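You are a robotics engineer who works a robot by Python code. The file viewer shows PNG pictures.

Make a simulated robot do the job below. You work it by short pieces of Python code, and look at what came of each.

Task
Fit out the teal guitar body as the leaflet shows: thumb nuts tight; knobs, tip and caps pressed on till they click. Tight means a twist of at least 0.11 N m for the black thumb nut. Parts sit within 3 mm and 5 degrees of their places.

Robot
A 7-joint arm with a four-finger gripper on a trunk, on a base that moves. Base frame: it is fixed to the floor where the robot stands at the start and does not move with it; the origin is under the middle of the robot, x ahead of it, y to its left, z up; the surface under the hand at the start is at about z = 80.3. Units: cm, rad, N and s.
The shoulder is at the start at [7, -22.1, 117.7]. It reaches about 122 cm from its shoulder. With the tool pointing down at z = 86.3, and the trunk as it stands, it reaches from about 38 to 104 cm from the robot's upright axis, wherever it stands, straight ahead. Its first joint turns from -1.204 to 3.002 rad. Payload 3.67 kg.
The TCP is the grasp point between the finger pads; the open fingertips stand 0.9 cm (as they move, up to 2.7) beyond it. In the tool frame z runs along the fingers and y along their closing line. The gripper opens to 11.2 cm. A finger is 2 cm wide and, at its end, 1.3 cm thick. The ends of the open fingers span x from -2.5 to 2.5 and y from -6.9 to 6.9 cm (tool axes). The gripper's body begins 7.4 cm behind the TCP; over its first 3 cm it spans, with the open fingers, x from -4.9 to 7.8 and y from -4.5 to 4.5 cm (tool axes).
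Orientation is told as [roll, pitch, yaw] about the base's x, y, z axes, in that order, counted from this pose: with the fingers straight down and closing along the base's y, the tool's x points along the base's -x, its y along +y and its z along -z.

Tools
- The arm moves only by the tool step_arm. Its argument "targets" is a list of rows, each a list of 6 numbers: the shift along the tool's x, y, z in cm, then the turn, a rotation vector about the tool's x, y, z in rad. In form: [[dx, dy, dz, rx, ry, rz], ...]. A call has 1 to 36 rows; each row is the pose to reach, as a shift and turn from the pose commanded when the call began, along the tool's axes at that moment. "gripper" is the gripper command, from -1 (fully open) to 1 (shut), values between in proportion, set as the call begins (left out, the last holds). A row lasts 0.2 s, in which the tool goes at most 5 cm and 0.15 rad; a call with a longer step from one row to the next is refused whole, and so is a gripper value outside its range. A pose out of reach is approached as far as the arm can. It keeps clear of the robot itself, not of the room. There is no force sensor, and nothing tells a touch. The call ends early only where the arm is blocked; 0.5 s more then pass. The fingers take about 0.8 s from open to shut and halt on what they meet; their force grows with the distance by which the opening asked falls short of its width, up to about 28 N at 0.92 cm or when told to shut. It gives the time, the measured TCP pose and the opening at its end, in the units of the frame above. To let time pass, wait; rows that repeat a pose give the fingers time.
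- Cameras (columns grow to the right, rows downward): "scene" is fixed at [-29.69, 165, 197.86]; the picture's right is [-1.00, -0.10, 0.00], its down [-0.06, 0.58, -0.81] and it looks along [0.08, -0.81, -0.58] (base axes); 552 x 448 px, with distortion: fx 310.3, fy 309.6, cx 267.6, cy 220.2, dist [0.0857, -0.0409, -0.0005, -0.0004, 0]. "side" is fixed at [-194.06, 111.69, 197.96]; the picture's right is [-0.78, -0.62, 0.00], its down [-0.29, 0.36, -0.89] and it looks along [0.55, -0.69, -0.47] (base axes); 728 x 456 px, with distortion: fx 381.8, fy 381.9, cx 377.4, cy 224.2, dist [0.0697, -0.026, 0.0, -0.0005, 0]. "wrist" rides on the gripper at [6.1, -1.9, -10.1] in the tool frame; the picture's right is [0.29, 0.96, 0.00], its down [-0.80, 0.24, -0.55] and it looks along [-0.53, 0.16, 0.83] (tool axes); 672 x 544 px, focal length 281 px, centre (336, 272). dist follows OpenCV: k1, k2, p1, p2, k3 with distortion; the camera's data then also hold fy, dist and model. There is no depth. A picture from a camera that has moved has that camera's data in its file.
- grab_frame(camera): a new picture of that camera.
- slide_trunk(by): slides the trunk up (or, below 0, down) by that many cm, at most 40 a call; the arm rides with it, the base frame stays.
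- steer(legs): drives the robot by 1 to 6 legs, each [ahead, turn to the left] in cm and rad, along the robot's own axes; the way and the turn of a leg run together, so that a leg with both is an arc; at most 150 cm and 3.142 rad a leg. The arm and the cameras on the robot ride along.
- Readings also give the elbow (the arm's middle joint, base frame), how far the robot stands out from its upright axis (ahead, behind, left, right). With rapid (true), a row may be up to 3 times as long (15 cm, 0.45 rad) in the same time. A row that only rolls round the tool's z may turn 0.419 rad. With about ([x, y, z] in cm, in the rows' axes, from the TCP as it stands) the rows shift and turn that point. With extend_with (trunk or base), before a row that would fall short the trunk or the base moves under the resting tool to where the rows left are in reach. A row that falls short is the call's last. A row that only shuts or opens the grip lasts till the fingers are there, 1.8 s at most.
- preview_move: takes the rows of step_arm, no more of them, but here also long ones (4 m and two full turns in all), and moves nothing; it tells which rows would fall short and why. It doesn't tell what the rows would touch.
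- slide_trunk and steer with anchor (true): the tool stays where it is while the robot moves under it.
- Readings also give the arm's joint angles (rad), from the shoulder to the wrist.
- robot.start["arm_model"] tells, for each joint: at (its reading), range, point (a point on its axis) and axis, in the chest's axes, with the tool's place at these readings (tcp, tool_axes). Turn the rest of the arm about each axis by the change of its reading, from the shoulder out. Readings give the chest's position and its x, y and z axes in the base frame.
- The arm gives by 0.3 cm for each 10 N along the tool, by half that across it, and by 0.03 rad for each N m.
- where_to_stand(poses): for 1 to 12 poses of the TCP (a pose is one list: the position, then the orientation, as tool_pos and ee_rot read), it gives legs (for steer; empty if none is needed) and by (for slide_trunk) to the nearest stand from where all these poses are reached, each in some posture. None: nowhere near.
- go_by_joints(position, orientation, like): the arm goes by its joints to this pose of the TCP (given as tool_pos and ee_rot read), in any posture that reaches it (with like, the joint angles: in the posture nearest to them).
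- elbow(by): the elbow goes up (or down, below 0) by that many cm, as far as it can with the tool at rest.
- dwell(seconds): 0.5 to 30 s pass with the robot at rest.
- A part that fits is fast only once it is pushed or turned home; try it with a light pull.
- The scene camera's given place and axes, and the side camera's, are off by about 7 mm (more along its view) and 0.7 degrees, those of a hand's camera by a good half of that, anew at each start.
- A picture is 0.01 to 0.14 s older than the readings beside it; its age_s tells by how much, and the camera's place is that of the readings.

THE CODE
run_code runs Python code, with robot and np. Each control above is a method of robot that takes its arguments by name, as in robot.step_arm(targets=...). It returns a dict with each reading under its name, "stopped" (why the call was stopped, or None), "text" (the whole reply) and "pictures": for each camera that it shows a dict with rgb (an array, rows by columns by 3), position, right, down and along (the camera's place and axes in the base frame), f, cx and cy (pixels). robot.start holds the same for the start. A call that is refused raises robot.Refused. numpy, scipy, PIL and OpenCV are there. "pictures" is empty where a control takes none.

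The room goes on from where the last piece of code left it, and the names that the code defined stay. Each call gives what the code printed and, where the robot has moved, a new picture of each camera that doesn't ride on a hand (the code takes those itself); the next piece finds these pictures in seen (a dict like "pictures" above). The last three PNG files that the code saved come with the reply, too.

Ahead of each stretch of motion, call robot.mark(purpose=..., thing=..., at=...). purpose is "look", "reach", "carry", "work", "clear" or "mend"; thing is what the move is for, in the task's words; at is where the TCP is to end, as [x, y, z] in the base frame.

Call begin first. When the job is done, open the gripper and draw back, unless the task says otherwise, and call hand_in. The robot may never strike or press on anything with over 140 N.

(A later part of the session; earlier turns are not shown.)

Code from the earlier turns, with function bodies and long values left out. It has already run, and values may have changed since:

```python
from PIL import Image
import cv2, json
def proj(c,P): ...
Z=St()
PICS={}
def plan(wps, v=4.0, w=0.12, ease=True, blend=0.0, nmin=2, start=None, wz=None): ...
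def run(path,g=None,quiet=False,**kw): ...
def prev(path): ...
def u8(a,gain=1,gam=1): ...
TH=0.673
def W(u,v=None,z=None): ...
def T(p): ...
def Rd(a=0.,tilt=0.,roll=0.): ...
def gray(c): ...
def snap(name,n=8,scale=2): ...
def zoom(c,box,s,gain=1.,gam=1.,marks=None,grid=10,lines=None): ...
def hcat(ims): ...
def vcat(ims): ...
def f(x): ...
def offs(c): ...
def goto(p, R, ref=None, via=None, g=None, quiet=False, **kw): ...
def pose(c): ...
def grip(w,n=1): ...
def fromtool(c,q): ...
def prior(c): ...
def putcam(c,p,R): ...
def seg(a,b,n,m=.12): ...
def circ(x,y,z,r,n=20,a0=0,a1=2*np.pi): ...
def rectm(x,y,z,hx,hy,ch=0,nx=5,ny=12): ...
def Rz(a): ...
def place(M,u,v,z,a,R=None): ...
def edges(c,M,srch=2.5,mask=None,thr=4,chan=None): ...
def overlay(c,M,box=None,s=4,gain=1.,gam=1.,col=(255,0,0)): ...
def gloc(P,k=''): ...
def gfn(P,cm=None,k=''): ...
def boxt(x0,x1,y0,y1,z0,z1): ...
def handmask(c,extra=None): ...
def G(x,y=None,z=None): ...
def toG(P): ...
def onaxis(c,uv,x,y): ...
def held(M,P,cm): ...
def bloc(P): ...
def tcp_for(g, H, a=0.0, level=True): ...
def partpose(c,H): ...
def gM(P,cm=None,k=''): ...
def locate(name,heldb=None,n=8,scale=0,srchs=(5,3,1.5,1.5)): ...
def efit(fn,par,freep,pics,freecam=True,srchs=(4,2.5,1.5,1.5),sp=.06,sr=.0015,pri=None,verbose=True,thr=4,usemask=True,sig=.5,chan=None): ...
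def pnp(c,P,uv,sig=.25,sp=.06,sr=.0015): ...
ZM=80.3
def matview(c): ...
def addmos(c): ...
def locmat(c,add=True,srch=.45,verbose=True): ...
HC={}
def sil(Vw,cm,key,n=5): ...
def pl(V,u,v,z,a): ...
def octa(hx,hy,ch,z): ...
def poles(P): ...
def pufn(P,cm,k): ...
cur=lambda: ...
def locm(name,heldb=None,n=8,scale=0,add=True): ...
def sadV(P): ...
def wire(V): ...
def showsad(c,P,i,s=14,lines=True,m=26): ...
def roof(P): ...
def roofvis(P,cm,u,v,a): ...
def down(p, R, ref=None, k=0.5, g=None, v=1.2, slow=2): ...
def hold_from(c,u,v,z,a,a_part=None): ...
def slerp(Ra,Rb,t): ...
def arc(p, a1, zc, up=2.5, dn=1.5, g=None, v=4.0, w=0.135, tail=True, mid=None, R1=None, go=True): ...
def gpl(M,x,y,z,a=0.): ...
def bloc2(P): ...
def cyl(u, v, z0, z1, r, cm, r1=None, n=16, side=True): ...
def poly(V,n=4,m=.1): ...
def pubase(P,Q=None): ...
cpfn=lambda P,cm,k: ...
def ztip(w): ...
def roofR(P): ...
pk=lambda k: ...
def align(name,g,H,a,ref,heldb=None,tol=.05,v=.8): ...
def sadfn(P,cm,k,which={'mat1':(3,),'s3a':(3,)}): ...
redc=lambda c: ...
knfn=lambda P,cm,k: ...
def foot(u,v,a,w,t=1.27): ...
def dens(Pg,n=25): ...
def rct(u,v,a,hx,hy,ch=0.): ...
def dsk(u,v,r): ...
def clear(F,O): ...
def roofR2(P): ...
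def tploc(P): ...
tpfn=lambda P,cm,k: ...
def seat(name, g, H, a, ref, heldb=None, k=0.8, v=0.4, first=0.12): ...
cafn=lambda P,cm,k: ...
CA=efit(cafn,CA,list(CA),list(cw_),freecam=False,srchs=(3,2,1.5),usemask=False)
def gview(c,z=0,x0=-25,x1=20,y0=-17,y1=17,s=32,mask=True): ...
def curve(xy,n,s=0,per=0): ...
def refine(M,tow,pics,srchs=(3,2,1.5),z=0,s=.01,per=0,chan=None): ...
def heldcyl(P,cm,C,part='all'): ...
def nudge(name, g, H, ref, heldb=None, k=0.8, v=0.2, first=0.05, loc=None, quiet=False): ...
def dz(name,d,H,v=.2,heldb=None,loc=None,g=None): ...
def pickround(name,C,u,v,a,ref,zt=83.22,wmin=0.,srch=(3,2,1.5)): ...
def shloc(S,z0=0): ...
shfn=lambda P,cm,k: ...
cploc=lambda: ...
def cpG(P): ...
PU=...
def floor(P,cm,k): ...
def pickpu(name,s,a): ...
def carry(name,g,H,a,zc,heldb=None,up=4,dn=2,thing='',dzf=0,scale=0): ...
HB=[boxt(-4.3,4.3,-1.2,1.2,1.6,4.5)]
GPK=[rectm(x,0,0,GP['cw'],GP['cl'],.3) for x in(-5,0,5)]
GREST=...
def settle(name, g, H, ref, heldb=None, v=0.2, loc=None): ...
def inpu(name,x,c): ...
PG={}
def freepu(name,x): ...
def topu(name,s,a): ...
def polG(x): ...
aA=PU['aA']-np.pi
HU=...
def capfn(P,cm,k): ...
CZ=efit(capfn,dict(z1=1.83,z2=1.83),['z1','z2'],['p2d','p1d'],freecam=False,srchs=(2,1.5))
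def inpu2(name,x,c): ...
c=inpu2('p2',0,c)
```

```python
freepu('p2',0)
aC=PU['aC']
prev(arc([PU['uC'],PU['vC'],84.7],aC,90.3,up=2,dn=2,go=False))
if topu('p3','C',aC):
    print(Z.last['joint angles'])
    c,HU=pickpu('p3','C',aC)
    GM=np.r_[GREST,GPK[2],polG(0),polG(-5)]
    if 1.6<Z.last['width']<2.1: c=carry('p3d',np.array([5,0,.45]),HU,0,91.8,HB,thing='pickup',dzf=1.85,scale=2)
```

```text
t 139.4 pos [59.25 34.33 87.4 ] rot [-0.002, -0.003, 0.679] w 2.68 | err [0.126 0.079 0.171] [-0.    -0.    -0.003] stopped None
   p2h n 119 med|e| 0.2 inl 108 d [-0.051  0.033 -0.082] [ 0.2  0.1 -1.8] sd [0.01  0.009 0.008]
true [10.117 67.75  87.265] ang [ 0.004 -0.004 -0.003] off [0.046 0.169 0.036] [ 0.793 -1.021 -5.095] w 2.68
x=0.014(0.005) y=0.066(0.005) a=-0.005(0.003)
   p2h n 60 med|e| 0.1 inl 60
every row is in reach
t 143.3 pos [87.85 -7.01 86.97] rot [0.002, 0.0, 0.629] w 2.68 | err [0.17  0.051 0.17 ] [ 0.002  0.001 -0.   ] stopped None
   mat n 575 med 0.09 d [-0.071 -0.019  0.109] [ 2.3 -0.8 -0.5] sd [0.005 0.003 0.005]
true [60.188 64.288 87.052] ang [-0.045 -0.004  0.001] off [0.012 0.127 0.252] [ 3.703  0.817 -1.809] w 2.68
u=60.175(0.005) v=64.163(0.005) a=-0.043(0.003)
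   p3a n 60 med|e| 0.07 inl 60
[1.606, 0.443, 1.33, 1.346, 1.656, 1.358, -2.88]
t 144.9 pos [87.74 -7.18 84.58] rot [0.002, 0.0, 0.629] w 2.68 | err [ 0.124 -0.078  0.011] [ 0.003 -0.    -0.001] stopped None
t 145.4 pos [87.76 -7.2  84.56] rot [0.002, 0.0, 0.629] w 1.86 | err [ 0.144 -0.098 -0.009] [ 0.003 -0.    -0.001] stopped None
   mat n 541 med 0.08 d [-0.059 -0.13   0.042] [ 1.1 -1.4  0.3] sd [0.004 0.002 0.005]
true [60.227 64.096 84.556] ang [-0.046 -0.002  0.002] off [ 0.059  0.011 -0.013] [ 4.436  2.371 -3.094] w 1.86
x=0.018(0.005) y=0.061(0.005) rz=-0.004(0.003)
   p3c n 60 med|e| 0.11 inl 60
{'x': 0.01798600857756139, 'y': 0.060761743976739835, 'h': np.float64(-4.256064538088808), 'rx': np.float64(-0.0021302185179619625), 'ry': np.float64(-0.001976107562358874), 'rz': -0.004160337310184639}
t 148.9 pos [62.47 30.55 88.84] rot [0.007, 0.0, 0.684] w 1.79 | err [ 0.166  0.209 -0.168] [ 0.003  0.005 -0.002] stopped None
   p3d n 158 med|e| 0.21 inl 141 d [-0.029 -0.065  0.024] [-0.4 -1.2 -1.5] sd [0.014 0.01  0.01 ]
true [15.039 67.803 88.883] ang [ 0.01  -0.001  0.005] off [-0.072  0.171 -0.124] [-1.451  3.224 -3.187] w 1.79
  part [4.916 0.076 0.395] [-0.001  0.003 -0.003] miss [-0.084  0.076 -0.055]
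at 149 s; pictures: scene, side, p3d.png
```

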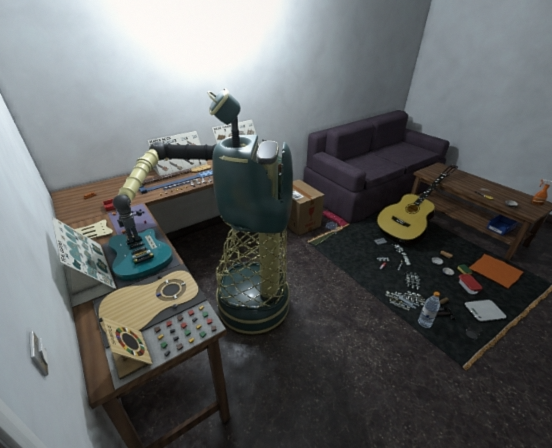

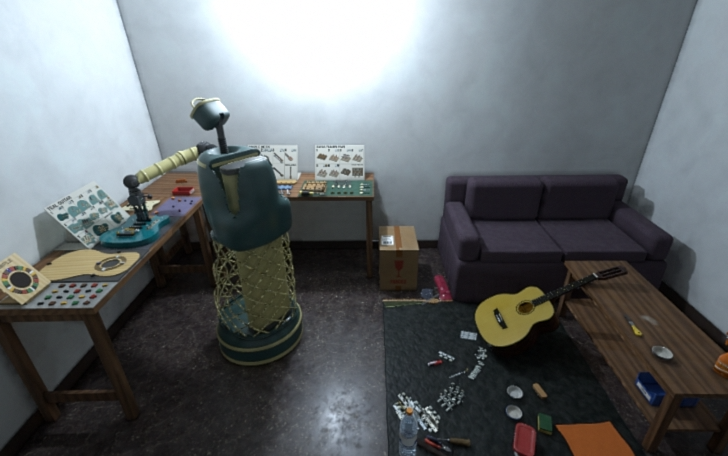

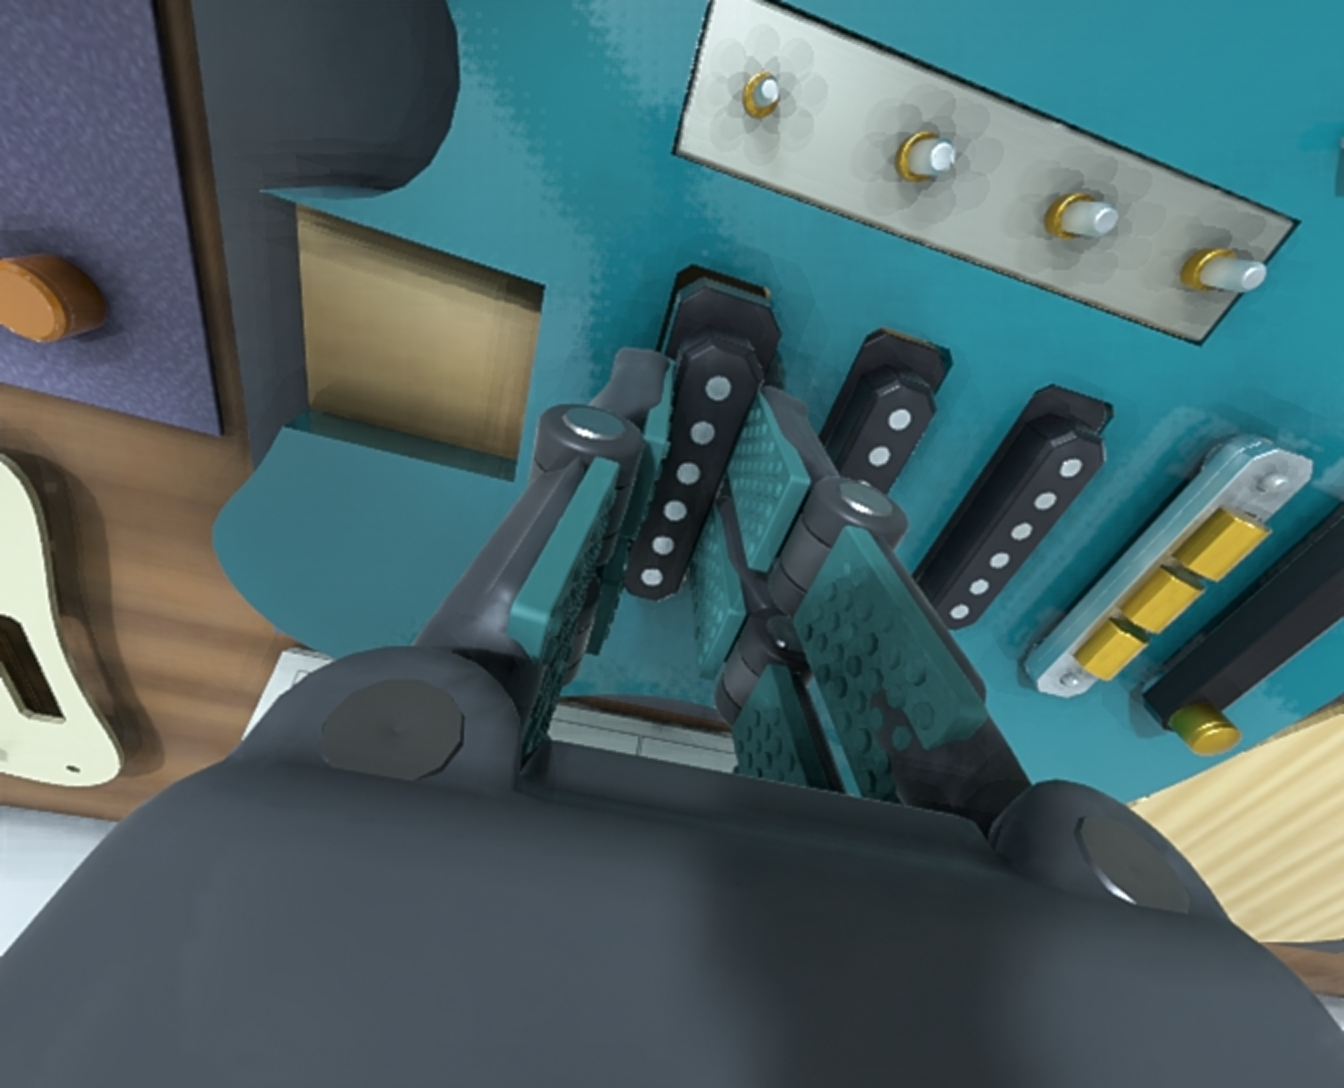

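```python
HU=efit(lambda P,cm,k:held(poles(PU),P,cm),HU,['x','y','rz'],['p3d'],freecam=False,srchs=(2,1.5),usemask=False)
c=inpu2('p3',5,c)
```

```text
x=0.018(0.005) y=0.061(0.005) rz=-0.003(0.003)
   p3d n 60 med|e| 0.11 inl 60
   p3e n 157 med|e| 0.19 inl 141 d [ 0.051 -0.03  -0.06 ] [-0.1 -1.  -2.6] sd [0.013 0.009 0.009]
true [15.182 67.762 88.197] ang [ 0.01  -0.001  0.006] off [ 0.042  0.149 -0.083] [-0.81   3.557 -3.067] w 1.79
  part [ 5.057  0.036 -0.291] [-0.001  0.004 -0.001] miss [0.057 0.036 0.009]
   p3g n 149 med|e| 0.19 inl 132 d [-0.045 -0.056 -0.052] [-0.1 -0.7 -2. ] sd [0.012 0.008 0.009]
true [15.148 67.662 87.127] ang [ 0.01  -0.     0.005] off [ 0.047  0.075 -0.004] [-2.028  2.735 -3.552] w 1.79
  part [ 5.025 -0.068 -1.361] [-0.002  0.003 -0.002] miss [ 0.025 -0.068  0.079]
x=0.020(0.007) y=0.056(0.016) h=-4.244(0.032) rz=-0.002(0.003)
   p3g n 60 med|e| 0.09 inl 60
at 151 s; pictures: scene, side, a.png
```

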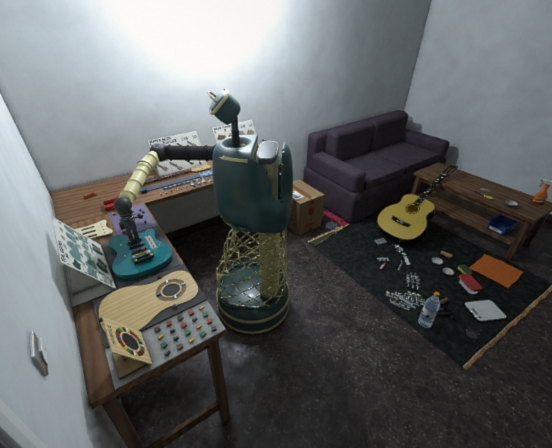

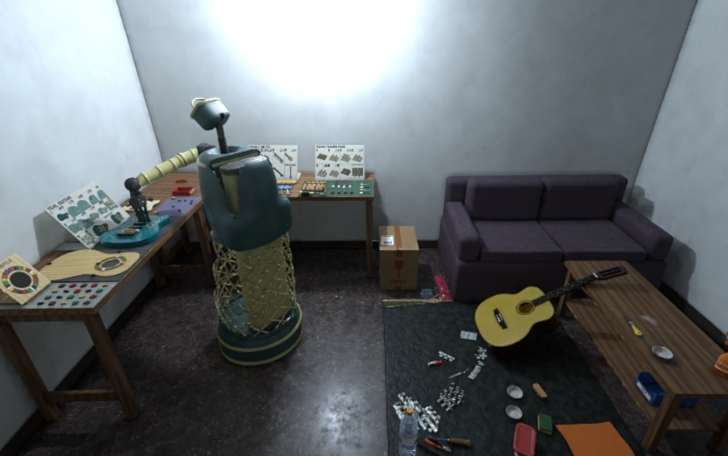

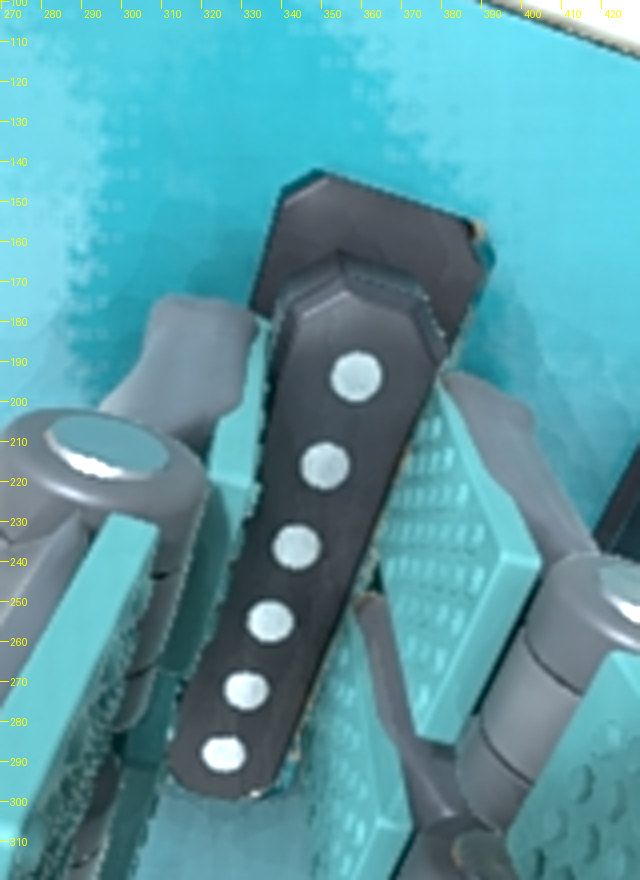

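```python
freepu('p3',5)
def tview(c,z,u0,u1,v0,v1,s):
    X,Y=np.meshgrid(u0+np.arange(int((u1-u0)*s))/s,v1-np.arange(int((v1-v0)*s))/s)
    P=W(np.stack([X,Y,0*X+z],-1).reshape(-1,3));fr=((P-c['position'])@c['along']>2).reshape(X.shape)
    uv=proj(c,P).reshape(X.shape+(2,)).astype(np.float32)
    im=cv2.remap(c['f32'].astype(np.float32),uv[...,0],uv[...,1],cv2.INTER_CUBIC)
    m=(cv2.remap((1-handmask(c)).astype(np.float32),uv[...,0],uv[...,1],cv2.INTER_LINEAR)>.99)&fr
    return im,m
acc=0;wt=0
for k,w_ in(('mat1',1),('s1a',3),('s2a',3),('p1a',2),('s2b',2)):
    im,m=tview(PICS[k],81.68,33,57,74,100,45);acc=acc+im*m[...,None]*w_;wt=wt+m*w_
Image.fromarray(u8(acc/(wt[...,None]+1e-6),1.0)).save('a.png')
hcat([zoom(PICS['leaf1'],(70,80,175,130),7,1.3,.8),zoom(PICS['mat1'],(285,345,370,390),7,1.2,.8)]).save('b.png')
hcat([zoom(PICS['p1a'],(590,310,672,410),7,1.3,.8),zoom(PICS['s2a'],(600,250,672,350),7,1.2,.8)]).save('c.png')
```

```text
t 152.2 pos [62.16 30.27 86.96] rot [0.002, -0.001, 0.685] w 2.68 | err [-0.103 -0.051 -0.171] [-0.001  0.001 -0.001] stopped None
   p3h n 131 med|e| 0.21 inl 117 d [0.032 0.041 0.049] [ 0.1 -0.7 -2.7] sd [0.013 0.009 0.01 ]
true [15.113 67.574 87.024] ang [ 0.009 -0.002  0.   ] off [ 0.012 -0.013 -0.106] [ 0.037 -1.471 -3.759] w 2.68
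x=5.016(0.005) y=-0.065(0.005) a=-0.002(0.003)
   p3h n 60 med|e| 0.09 inl 60
at 152 s; pictures: scene, side, a.png, b.png, c.png
```

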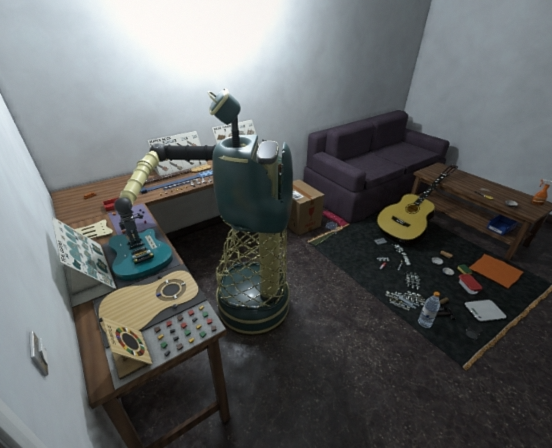

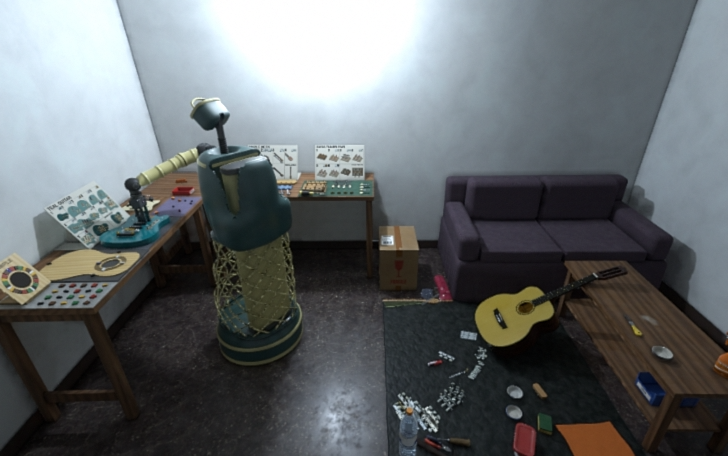

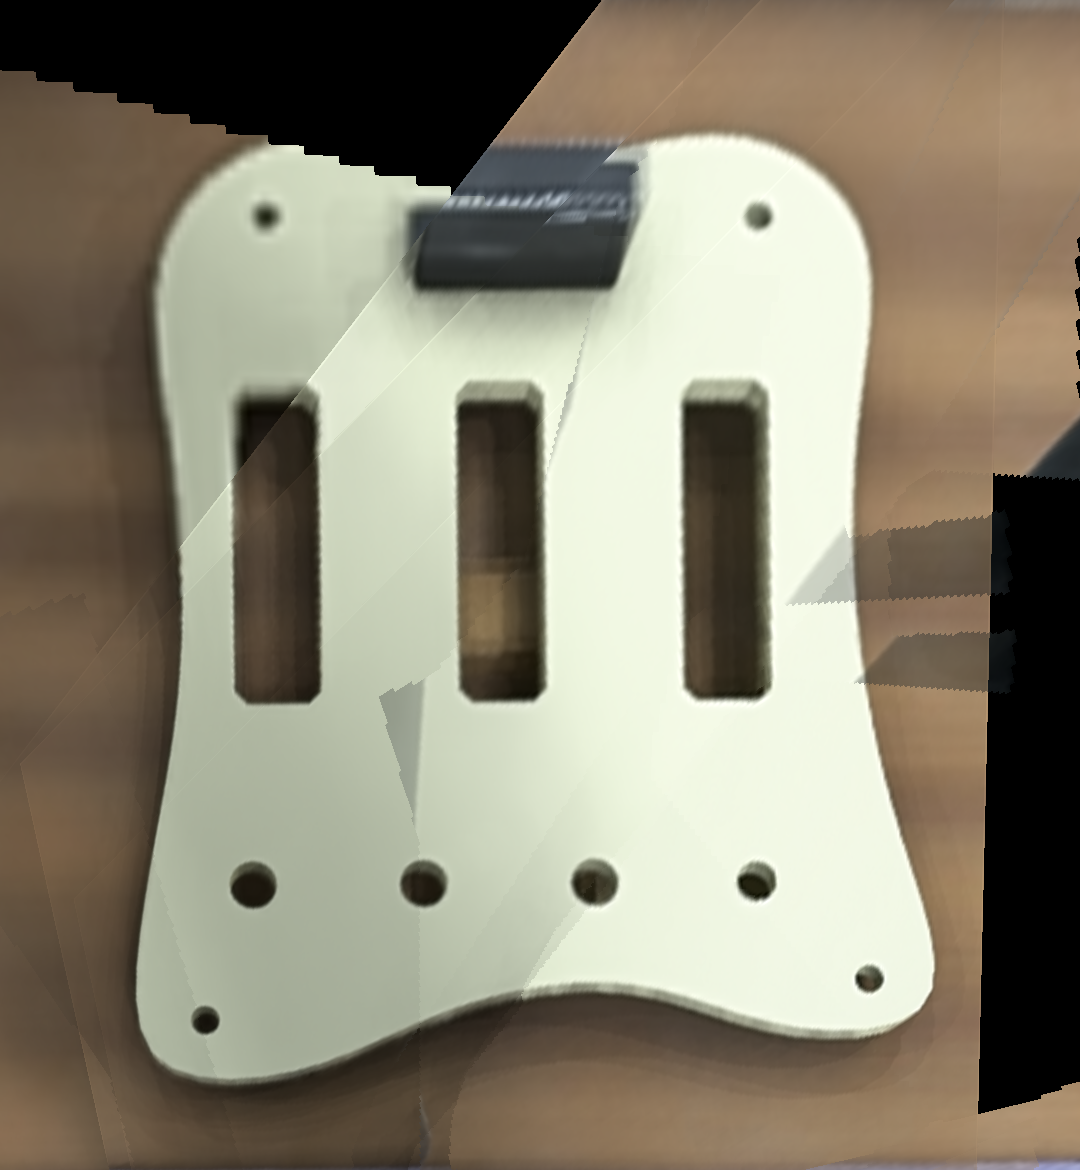

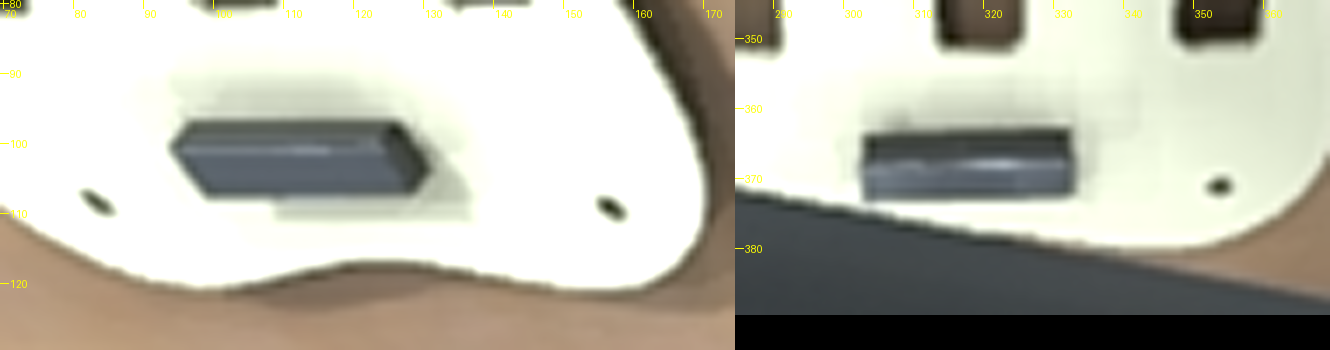

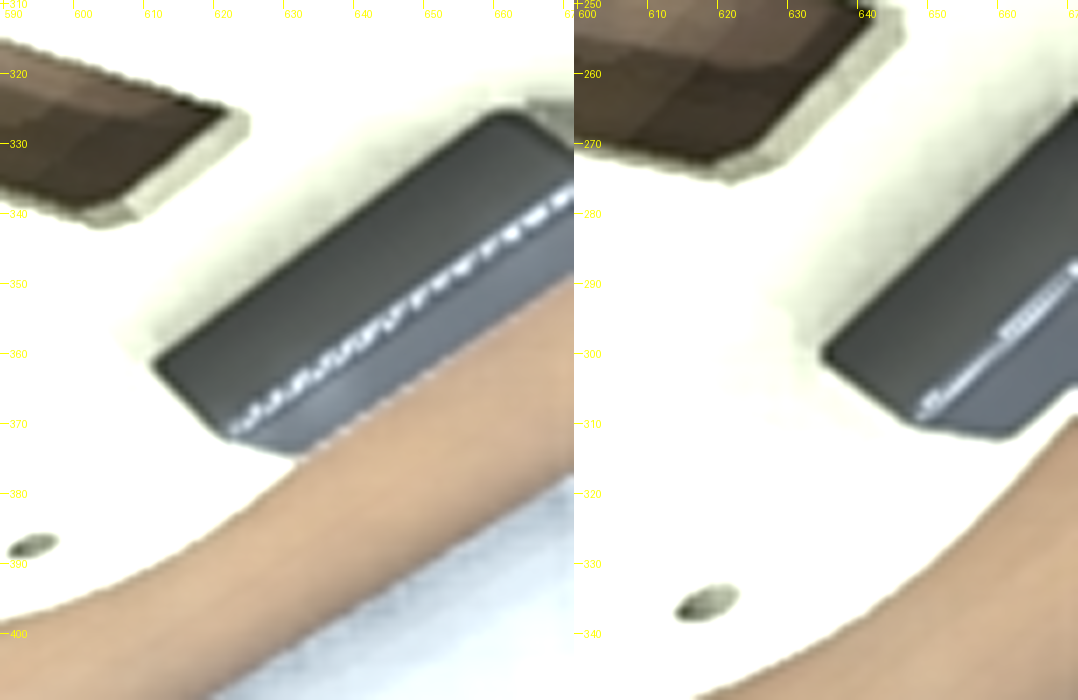

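```python
def pgloc(P):
    return np.concatenate([rectm(x,0,0,P['sw'],P['sl'],.35,4,10) for x in(-5,0,5)]+[circ(x,P['ky'],0,P['r3' if x>5 else 'rk'],14) for x in(-5.6,-1.8,2,5.6)]+[circ(P[f'x{i}'],P[f'y{i}'],0,P['rs'],10) for i in range(4)])
PGd=dict(u=44.15,v=88.0,z=81.68,a=.008,sw=.97,sl=3.57,ky=-7.6,rk=.51,r3=.42,rs=.29,x0=-5.2,y0=7.27,x1=5.75,y1=7.2,x2=-6.65,y2=-10.6,x3=8.1,y3=-9.8)
pgfn=lambda P,cm,k:place(pgloc(P),P['u'],P['v'],P['z'],P['a'])
PGd=efit(pgfn,PGd,list(PGd),['mat1','s1a','s1b','s2a','s2b','p1a','s3a','c1a'],freecam=False,srchs=(3,2,1.5,1.5),chan=gray)
SG=dict(h=1.15,r=.15,**{k:PGd[k] for k in PGd if k[0] in 'xy' and len(k)==2})
sgfn=lambda P,cm,k:gpl(np.concatenate([circ(P[f'x{i}'],P[f'y{i}'],P['h'],P['r'],10) for i in range(4)]),0,0,0)
ims=[]
for k,i in(('s2d',2),('cpd',2),('p2d',2),('cpd',0),('br6',1),('br1',3)):
    c_=PICS[k];P0=G(SG[f'x{i}'],SG[f'y{i}'],0);u,v=proj(c_,P0+[0,0,.6]).astype(int)
    ims.append(zoom(c_,(u-22,v-22,u+22,v+22),11,lines=[proj(c_,gpl(circ(SG[f'x{i}'],SG[f'y{i}'],z,r_,24),0,0,0)[:,:3]) for z,r_ in((0,.25),(1.15,.15))]))
vcat([hcat(ims[:3]),hcat(ims[3:])]).save('a.png')
def hdV(P): return np.array([(P['hx']+sx*P['hl'],P['hy']+sy*P['hw'],z) for sx in(-1,1) for sy in(-1,1) for z in(0,P['hh'])])
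HD=dict(hx=.3,hy=6.15,hl=2.2,hw=.55,hh=1.2)
PICS['leaf1']['held']=[]
efit(lambda P,cm,k:pgfn(PGd,cm,k),{},[],['leaf1'],srchs=(5,3,1.5),chan=gray)
HC.clear();hdfn=lambda P,cm,k:sil(pl(hdV(P),PGd['u'],PGd['v'],PGd['z'],PGd['a']),cm,k,8)
HD=efit(hdfn,HD,list(HD),['mat1','leaf1','p1a','s2a'],freecam=False,srchs=(4,2,1.5),chan=gray,usemask=False)
hcat([overlay(PICS[k],hdfn(HD,PICS[k],k),None,6) for k in('mat1','leaf1','p1a')]).save('b.png')
```

```text
u=44.138(0.003) v=87.998(0.010) z=81.662(0.006) a=0.010(0.000) sw=0.966(0.003) sl=3.562(0.006) ky=-7.591(0.008) rk=0.514(0.002) r3=0.429(0.005) rs=0.304(0.003) x0=-5.165(0.053) y0=7.270(0.059) x1=5.785(0.013) y1=7.185(0.016) x2=-6.686(0.007) y2=-10.581(0.010) x3=8.079(0.008) y3=-9.800(0.011)
   mat1 n 129 med|e| 0.32 inl 108
   s1a n 100 med|e| 0.16 inl 98
   s1b n 97 med|e| 0.21 inl 92
   s2a n 125 med|e| 0.13 inl 124
   s2b n 102 med|e| 0.1 inl 101
   p1a n 116 med|e| 0.13 inl 116
   s3a n 10 med|e| 0.28 inl 10
   c1a n 46 med|e| 0.1 inl 46
   leaf1 n 103 med|e| 0.3 inl 92 d [ 0.017 -0.069  0.03 ] [-1.2 -1.6 -1.4] sd [0.048 0.048 0.053]
hx=0.313(0.009) hy=6.006(0.013) hl=2.217(0.008) hw=0.497(0.011) hh=1.092(0.017)
   mat1 n 48 med|e| 0.23 inl 48
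   leaf1 n 48 med|e| 0.11 inl 48
   p1a n 35 med|e| 0.17 inl 23
   s2a n 22 med|e| 0.14 inl 19
at 152 s; pictures: a.png, b.png
```

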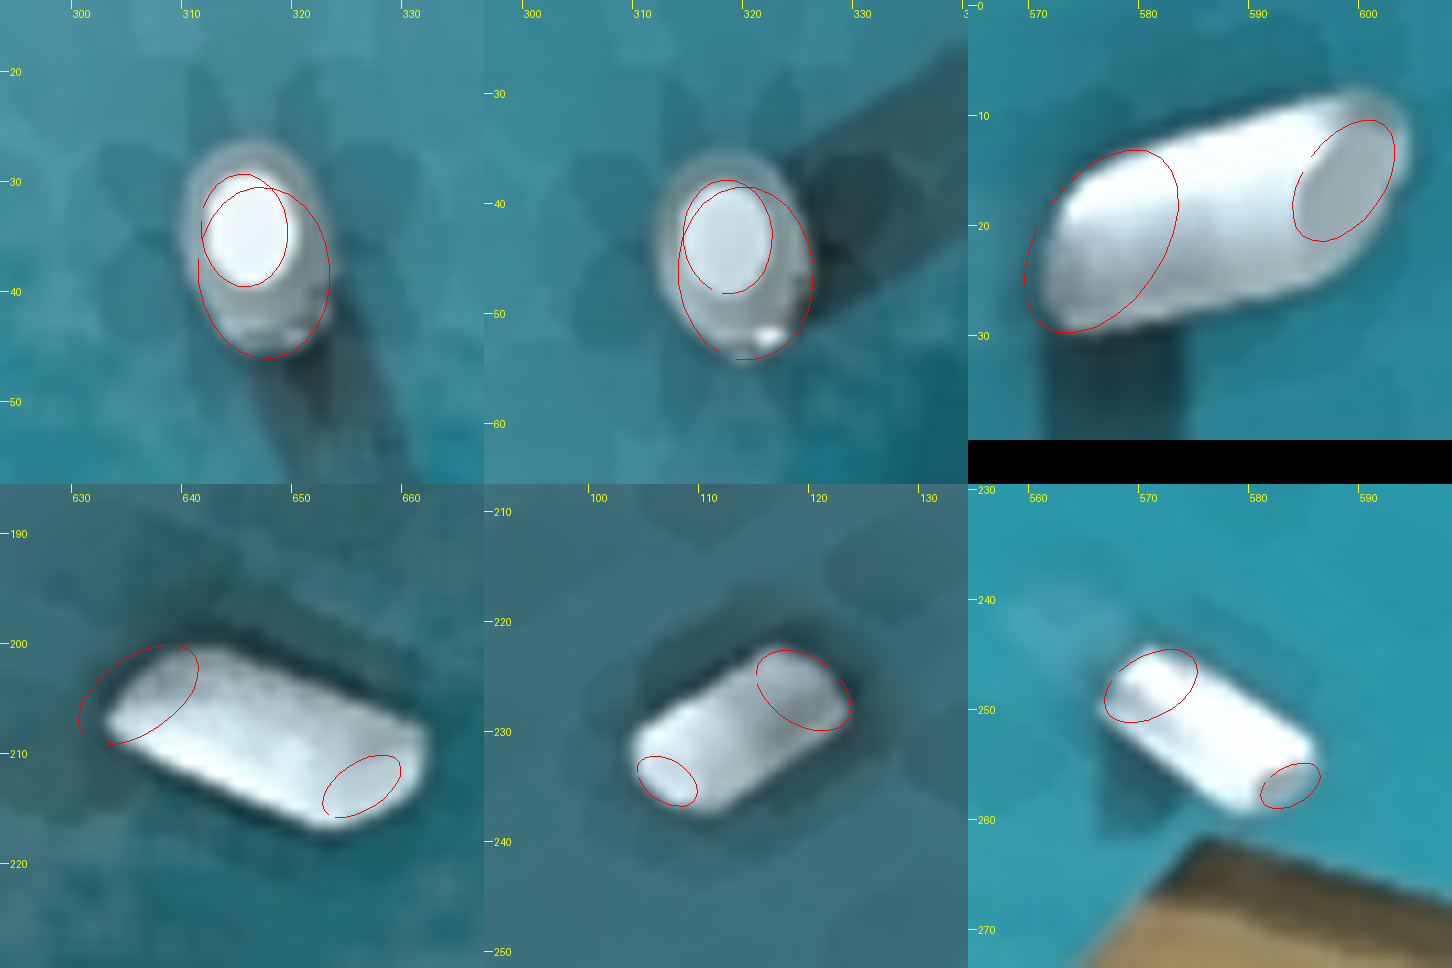

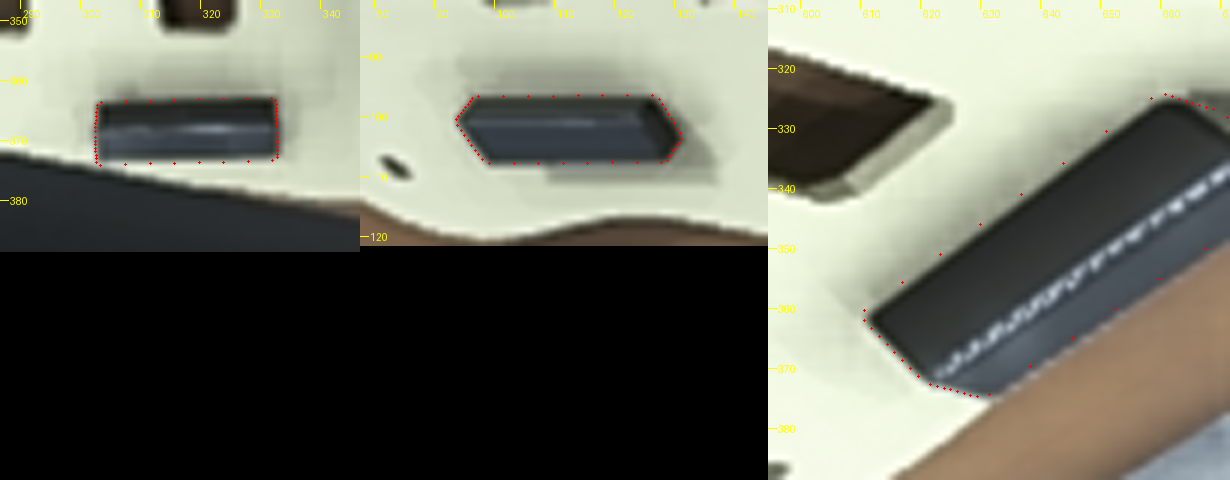

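```python
hp=pl([[HD['hx'],6.05,0]],PGd['u'],PGd['v'],PGd['z'],PGd['a'])[0];print(T(hp))
aP=PGd['a']-np.pi/2
poses=[list(map(float,np.r_[hp[:2],z,0,0,TH+aP])) for z in(84.45,91)]
print(robot.where_to_stand(poses=poses)['text'])
allp=poses+[list(map(float,np.r_[W(u,v,z),0,0,TH+a])) for u,v,z,a in((3.5,57,87,-1.5),(18.3,58,87,-1.5),(5,75,87,-1.5),(50.5,54.6,83,-1.5),(58.8,71,83,-1.5),(37.5,56.7,83,-1.5))]
print(robot.where_to_stand(poses=allp)['text'])
prev(arc([*T(hp)[:2],86.5],aP,90.5,up=2,dn=2,mid=[37,78,90.5],go=False))
print(Z.last['text'])
```

```text
[44.392 94.05  81.662]
legs: [[0.0, 0.588], [27.04, 0.0], [0.0, -0.588]]
by: 0.0
legs: [[0.0, 0.588], [27.04, 0.0], [0.0, -0.588]]
by: 0.0
would fall short: row 12, 13, 14, 15, 16 (row 12: joint 2 at its end (1 is at the shoulder); short by 1.1 cm and 0.035 rad; no clear posture reaches the last pose from here; it does with the base 20.0 cm ahead and 0.0 to the left; with extend_with the robot looks for a place from which the rows are in reach)
time_s: 152.2
tool_pos: [62.16, 30.27, 86.96]
ee_rot: [0.002, -0.001, 0.685]
width: 2.68
joint angles: [1.625, -0.04, 1.339, 1.548, 1.632, 1.337, -2.253]
elbow: [58.91, -16.77, 120.27]
joints allow a turn about the tool's z of: [5.236, -0.698]
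trunk travel left (down, up): [-62.8, 21.2]
robot x, y, heading: [-0.15, 0.25, 0.005]
stands out: [68.6, 28.0, 35.2, 30.0]
chest position: [0.03, -0.09, 118.07]
chest axes: [[1.0, 0.0, -0.0001], [0.0, 1.0, 0.0001], [0.0001, -0.0001, 1.0]]
at 152 s; pictures: scene, side
```

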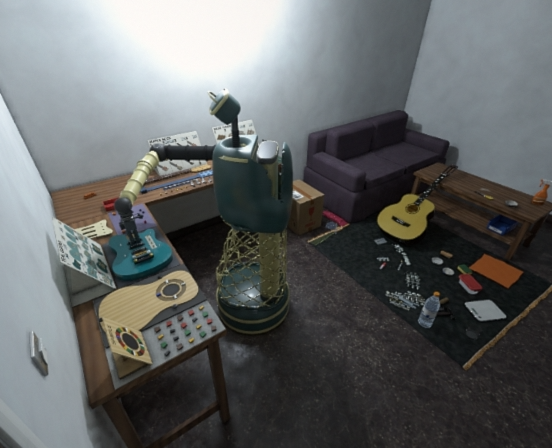

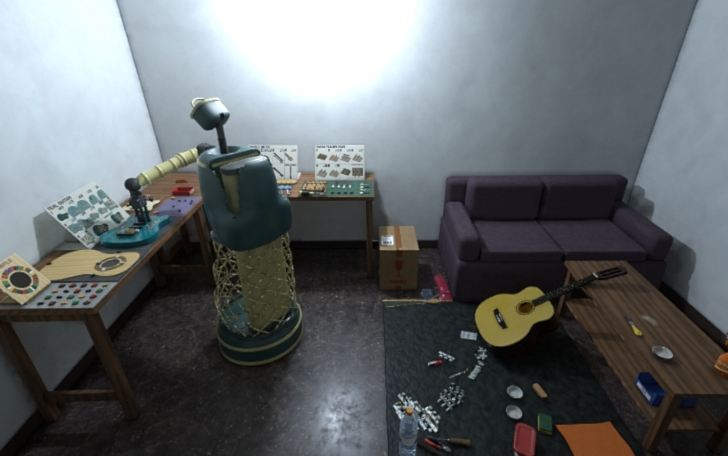

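```python
robot.mark(purpose='reach',thing='pickguard',at=list(map(float,np.r_[hp[:2],84.45])))
q=cur()
r=goto([37,79,90.5],Rd(-1.1),None,via=[(q+[0,0,2.6],Z.R),(q+[2.5,1.2,3.4],Rd(-.1))],v=3.6,w=.135,blend=.6);Z.a=-1.1
r=robot.steer(legs=[[0,.5]],anchor=True);Z.last=r
print(r['text'])
prev(arc([*T(hp)[:2],86.3],aP,90.5,up=0,dn=2,go=False))
```

```text
t 154.9 pos [85.18 20.5  90.25] rot [0.0, 0.006, -0.429] w 2.68 | err [ 0.342  0.189 -0.25 ] [ 0.002  0.005 -0.002] stopped None
time_s: 159.9
tool_pos: [85.13, 20.34, 90.32]
ee_rot: [0.002, -0.002, -0.432]
width: 2.68
joint angles: [1.716, 0.707, 1.246, 1.52, 1.691, 1.346, -1.428]
elbow: [68.11, -23.71, 122.68]
trunk travel left (down, up): [-62.6, 21.4]
robot x, y, heading: [0.08, 0.19, 0.495]
stands out: [90.5, 28.0, 30.0, 62.7]
chest position: [0.0, -0.05, 117.77]
chest axes: [[0.8786, 0.4776, -0.0001], [-0.4776, 0.8786, 0.0006], [0.0004, -0.0005, 1.0]]
every row is in reach
at 160 s; pictures: scene, side
```

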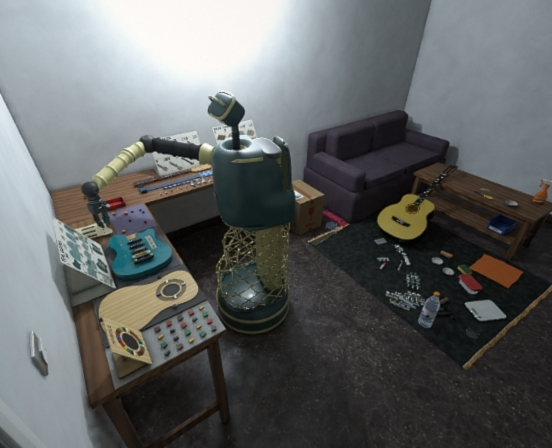

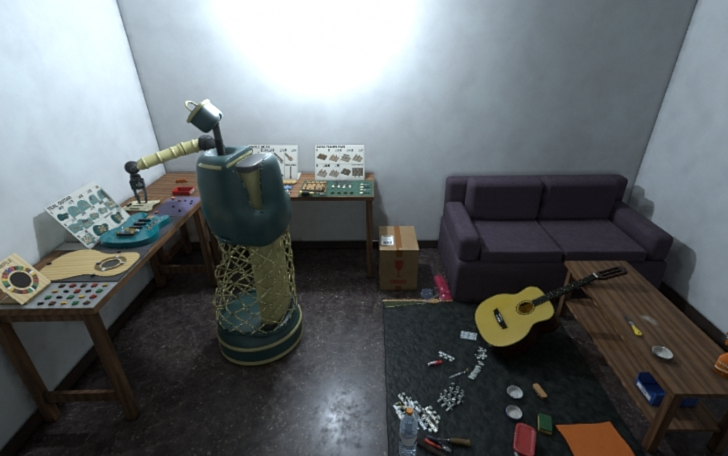

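```python
def locp(name,heldb=None,scale=0,free=None):
    c=snap(name,8,scale);c['held']=heldb or [];putcam(c,*prior(c))
    efit(lambda P,cm,k:pgfn(PGd,cm,k),{},[],[name],srchs=(6,3,1.5,1.5),chan=gray);pose(c);return c
c=locp('g0');locmat(c,add=False);pose(c)
r=goto([*T(hp)[:2],86.4],Rd(aP),None,via=[([T(hp)[0]-.6,T(hp)[1]-1.5,88.6],Rd(aP))],v=3.2,w=.135,blend=.8);Z.a=aP
c=locp('g1',scale=2)
```

```text
g0 n 51 med|e| 0.13 inl 50 d [ 0.057 -0.098  0.016] [-0.9 -1.  -1.1] sd [0.028 0.03  0.04 ]
true [37.226 79.089 90.326] ang [-1.105 -0.004  0.001] off [ 0.226  0.089 -0.174] [ 2.763 -2.769 -5.296] w 2.68
   mat n 554 med 0.08 d [ 0.09  -0.088 -0.013] [-1.7 -1.4 -1.1] sd [0.006 0.005 0.006]
true [37.264 79.091 90.295] ang [-1.105 -0.004  0.   ] off [ 0.264  0.091 -0.205] [ 1.963 -3.193 -5.328] w 2.68
t 162.0 pos [101.46  23.82  86.3 ] rot [0.002, -0.001, -0.894] w 2.68 | err [ 0.246 -0.092 -0.1  ] [ 0.    -0.002 -0.006] stopped None
   g1 n 131 med|e| 0.14 inl 124 d [ 0.033 -0.129 -0.068] [-1.4 -0.9 -0.2] sd [0.02  0.014 0.015]
true [44.716 94.039 86.222] ang [-1.568 -0.002  0.001] off [ 0.324 -0.011 -0.178] [ 1.098 -1.544 -6.996] w 2.68
at 162 s; pictures: scene, side, g1.png
```

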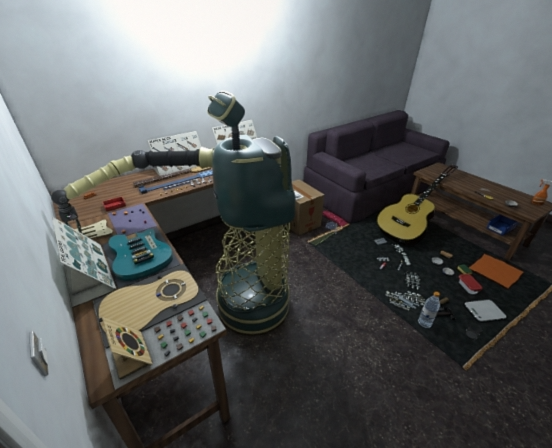

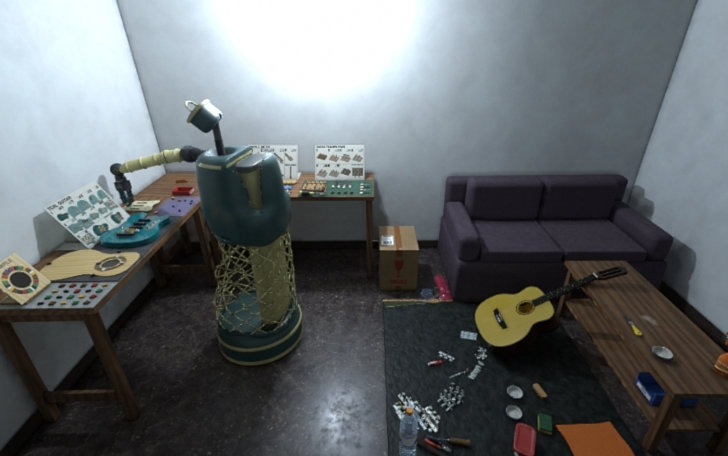

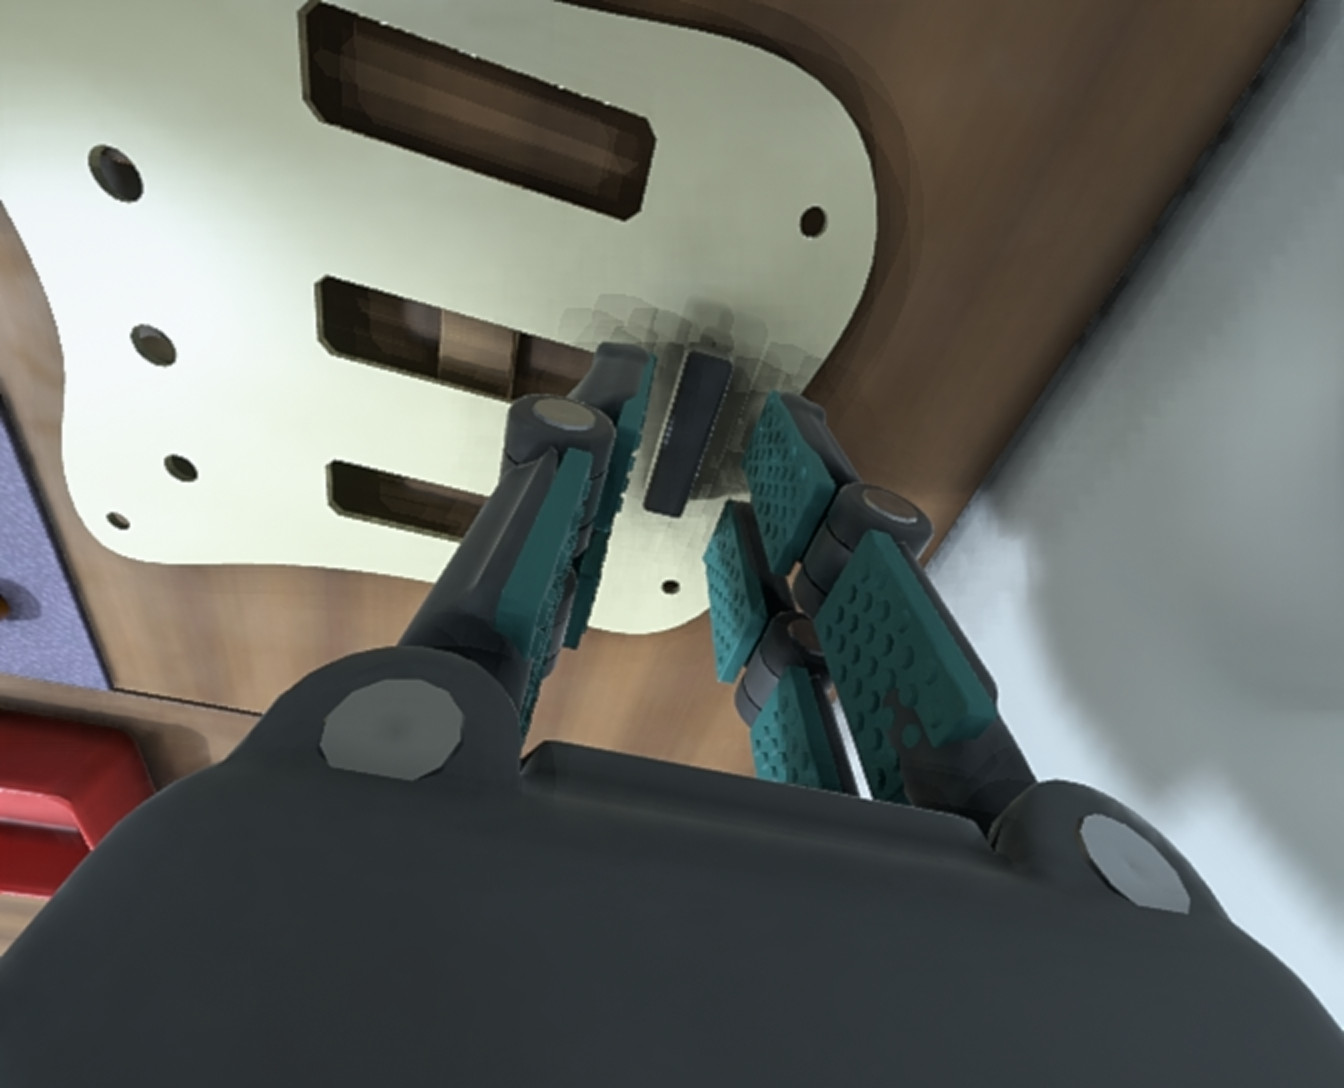

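```python
import inspect
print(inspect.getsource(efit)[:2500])
c=PICS['g1']
Image.fromarray(u8(cv2.resize(c['f32'].astype(np.float32),None,fx=2,fy=2,interpolation=cv2.INTER_CUBIC),1,1)).save('a.png')
overlay(c,pgfn(PGd,c,0),box=(0,0,672,544),s=2).save('b.png')
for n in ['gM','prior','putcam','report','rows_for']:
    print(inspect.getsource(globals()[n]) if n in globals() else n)
print(list(PICS.keys()))
```

```text
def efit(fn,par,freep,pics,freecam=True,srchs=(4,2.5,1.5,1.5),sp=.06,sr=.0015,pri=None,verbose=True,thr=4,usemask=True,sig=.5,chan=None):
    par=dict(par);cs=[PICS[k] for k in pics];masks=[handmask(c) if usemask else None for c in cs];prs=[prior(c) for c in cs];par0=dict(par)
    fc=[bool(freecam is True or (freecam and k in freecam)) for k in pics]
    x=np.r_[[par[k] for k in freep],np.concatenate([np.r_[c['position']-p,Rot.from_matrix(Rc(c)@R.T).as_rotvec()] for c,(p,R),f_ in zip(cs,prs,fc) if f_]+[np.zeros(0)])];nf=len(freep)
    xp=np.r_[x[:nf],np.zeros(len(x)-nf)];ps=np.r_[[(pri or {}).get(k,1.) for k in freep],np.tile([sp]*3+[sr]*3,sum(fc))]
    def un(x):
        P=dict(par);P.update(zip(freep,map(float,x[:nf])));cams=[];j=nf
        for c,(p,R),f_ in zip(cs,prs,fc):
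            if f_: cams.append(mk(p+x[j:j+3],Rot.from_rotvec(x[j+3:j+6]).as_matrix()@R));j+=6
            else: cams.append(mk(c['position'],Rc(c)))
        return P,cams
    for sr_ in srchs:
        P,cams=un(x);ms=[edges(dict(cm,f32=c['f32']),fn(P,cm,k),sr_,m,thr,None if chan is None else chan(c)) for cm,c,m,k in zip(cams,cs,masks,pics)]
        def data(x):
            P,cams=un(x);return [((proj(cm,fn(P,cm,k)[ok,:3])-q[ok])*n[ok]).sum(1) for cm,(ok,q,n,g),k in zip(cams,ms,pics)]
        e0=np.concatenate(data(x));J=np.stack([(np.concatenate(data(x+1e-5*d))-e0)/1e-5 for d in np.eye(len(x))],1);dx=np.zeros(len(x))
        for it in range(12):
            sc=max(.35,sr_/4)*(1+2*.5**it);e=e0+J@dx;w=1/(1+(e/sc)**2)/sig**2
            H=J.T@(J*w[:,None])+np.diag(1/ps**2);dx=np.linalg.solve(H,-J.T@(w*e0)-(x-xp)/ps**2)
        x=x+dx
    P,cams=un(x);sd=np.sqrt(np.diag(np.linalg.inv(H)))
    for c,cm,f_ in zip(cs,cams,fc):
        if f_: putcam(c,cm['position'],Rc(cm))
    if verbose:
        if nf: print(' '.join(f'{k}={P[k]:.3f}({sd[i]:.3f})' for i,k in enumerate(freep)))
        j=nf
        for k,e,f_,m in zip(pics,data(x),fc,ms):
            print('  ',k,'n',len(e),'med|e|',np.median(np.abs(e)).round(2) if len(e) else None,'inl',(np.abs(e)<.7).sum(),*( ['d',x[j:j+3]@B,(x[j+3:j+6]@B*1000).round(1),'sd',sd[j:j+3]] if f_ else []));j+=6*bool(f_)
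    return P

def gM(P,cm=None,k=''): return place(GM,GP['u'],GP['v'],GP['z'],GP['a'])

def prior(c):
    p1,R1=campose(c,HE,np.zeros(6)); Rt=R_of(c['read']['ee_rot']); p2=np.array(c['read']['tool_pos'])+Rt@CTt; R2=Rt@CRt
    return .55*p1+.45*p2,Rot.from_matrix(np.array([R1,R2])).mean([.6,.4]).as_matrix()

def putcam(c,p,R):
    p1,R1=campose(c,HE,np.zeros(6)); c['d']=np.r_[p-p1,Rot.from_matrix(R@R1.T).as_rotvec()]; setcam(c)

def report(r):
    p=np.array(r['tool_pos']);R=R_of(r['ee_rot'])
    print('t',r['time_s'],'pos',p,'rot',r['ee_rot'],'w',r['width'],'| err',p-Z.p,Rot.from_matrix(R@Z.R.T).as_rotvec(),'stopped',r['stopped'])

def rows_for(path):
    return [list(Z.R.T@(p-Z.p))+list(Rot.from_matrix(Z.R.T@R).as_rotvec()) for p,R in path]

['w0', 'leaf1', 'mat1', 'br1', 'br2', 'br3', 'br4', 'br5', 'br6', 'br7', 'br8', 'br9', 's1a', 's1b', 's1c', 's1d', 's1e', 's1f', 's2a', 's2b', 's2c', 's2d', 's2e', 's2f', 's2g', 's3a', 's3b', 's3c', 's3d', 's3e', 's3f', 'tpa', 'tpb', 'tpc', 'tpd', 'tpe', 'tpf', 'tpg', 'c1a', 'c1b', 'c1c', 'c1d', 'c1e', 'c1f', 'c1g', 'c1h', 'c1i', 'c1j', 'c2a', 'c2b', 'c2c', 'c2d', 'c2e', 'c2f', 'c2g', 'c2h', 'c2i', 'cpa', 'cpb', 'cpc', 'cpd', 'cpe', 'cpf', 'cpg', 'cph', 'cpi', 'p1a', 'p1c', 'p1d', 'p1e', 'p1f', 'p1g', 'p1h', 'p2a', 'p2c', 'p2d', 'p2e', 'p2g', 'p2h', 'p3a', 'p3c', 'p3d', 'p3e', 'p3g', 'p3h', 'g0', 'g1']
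at 162 s; pictures: a.png, b.png
```

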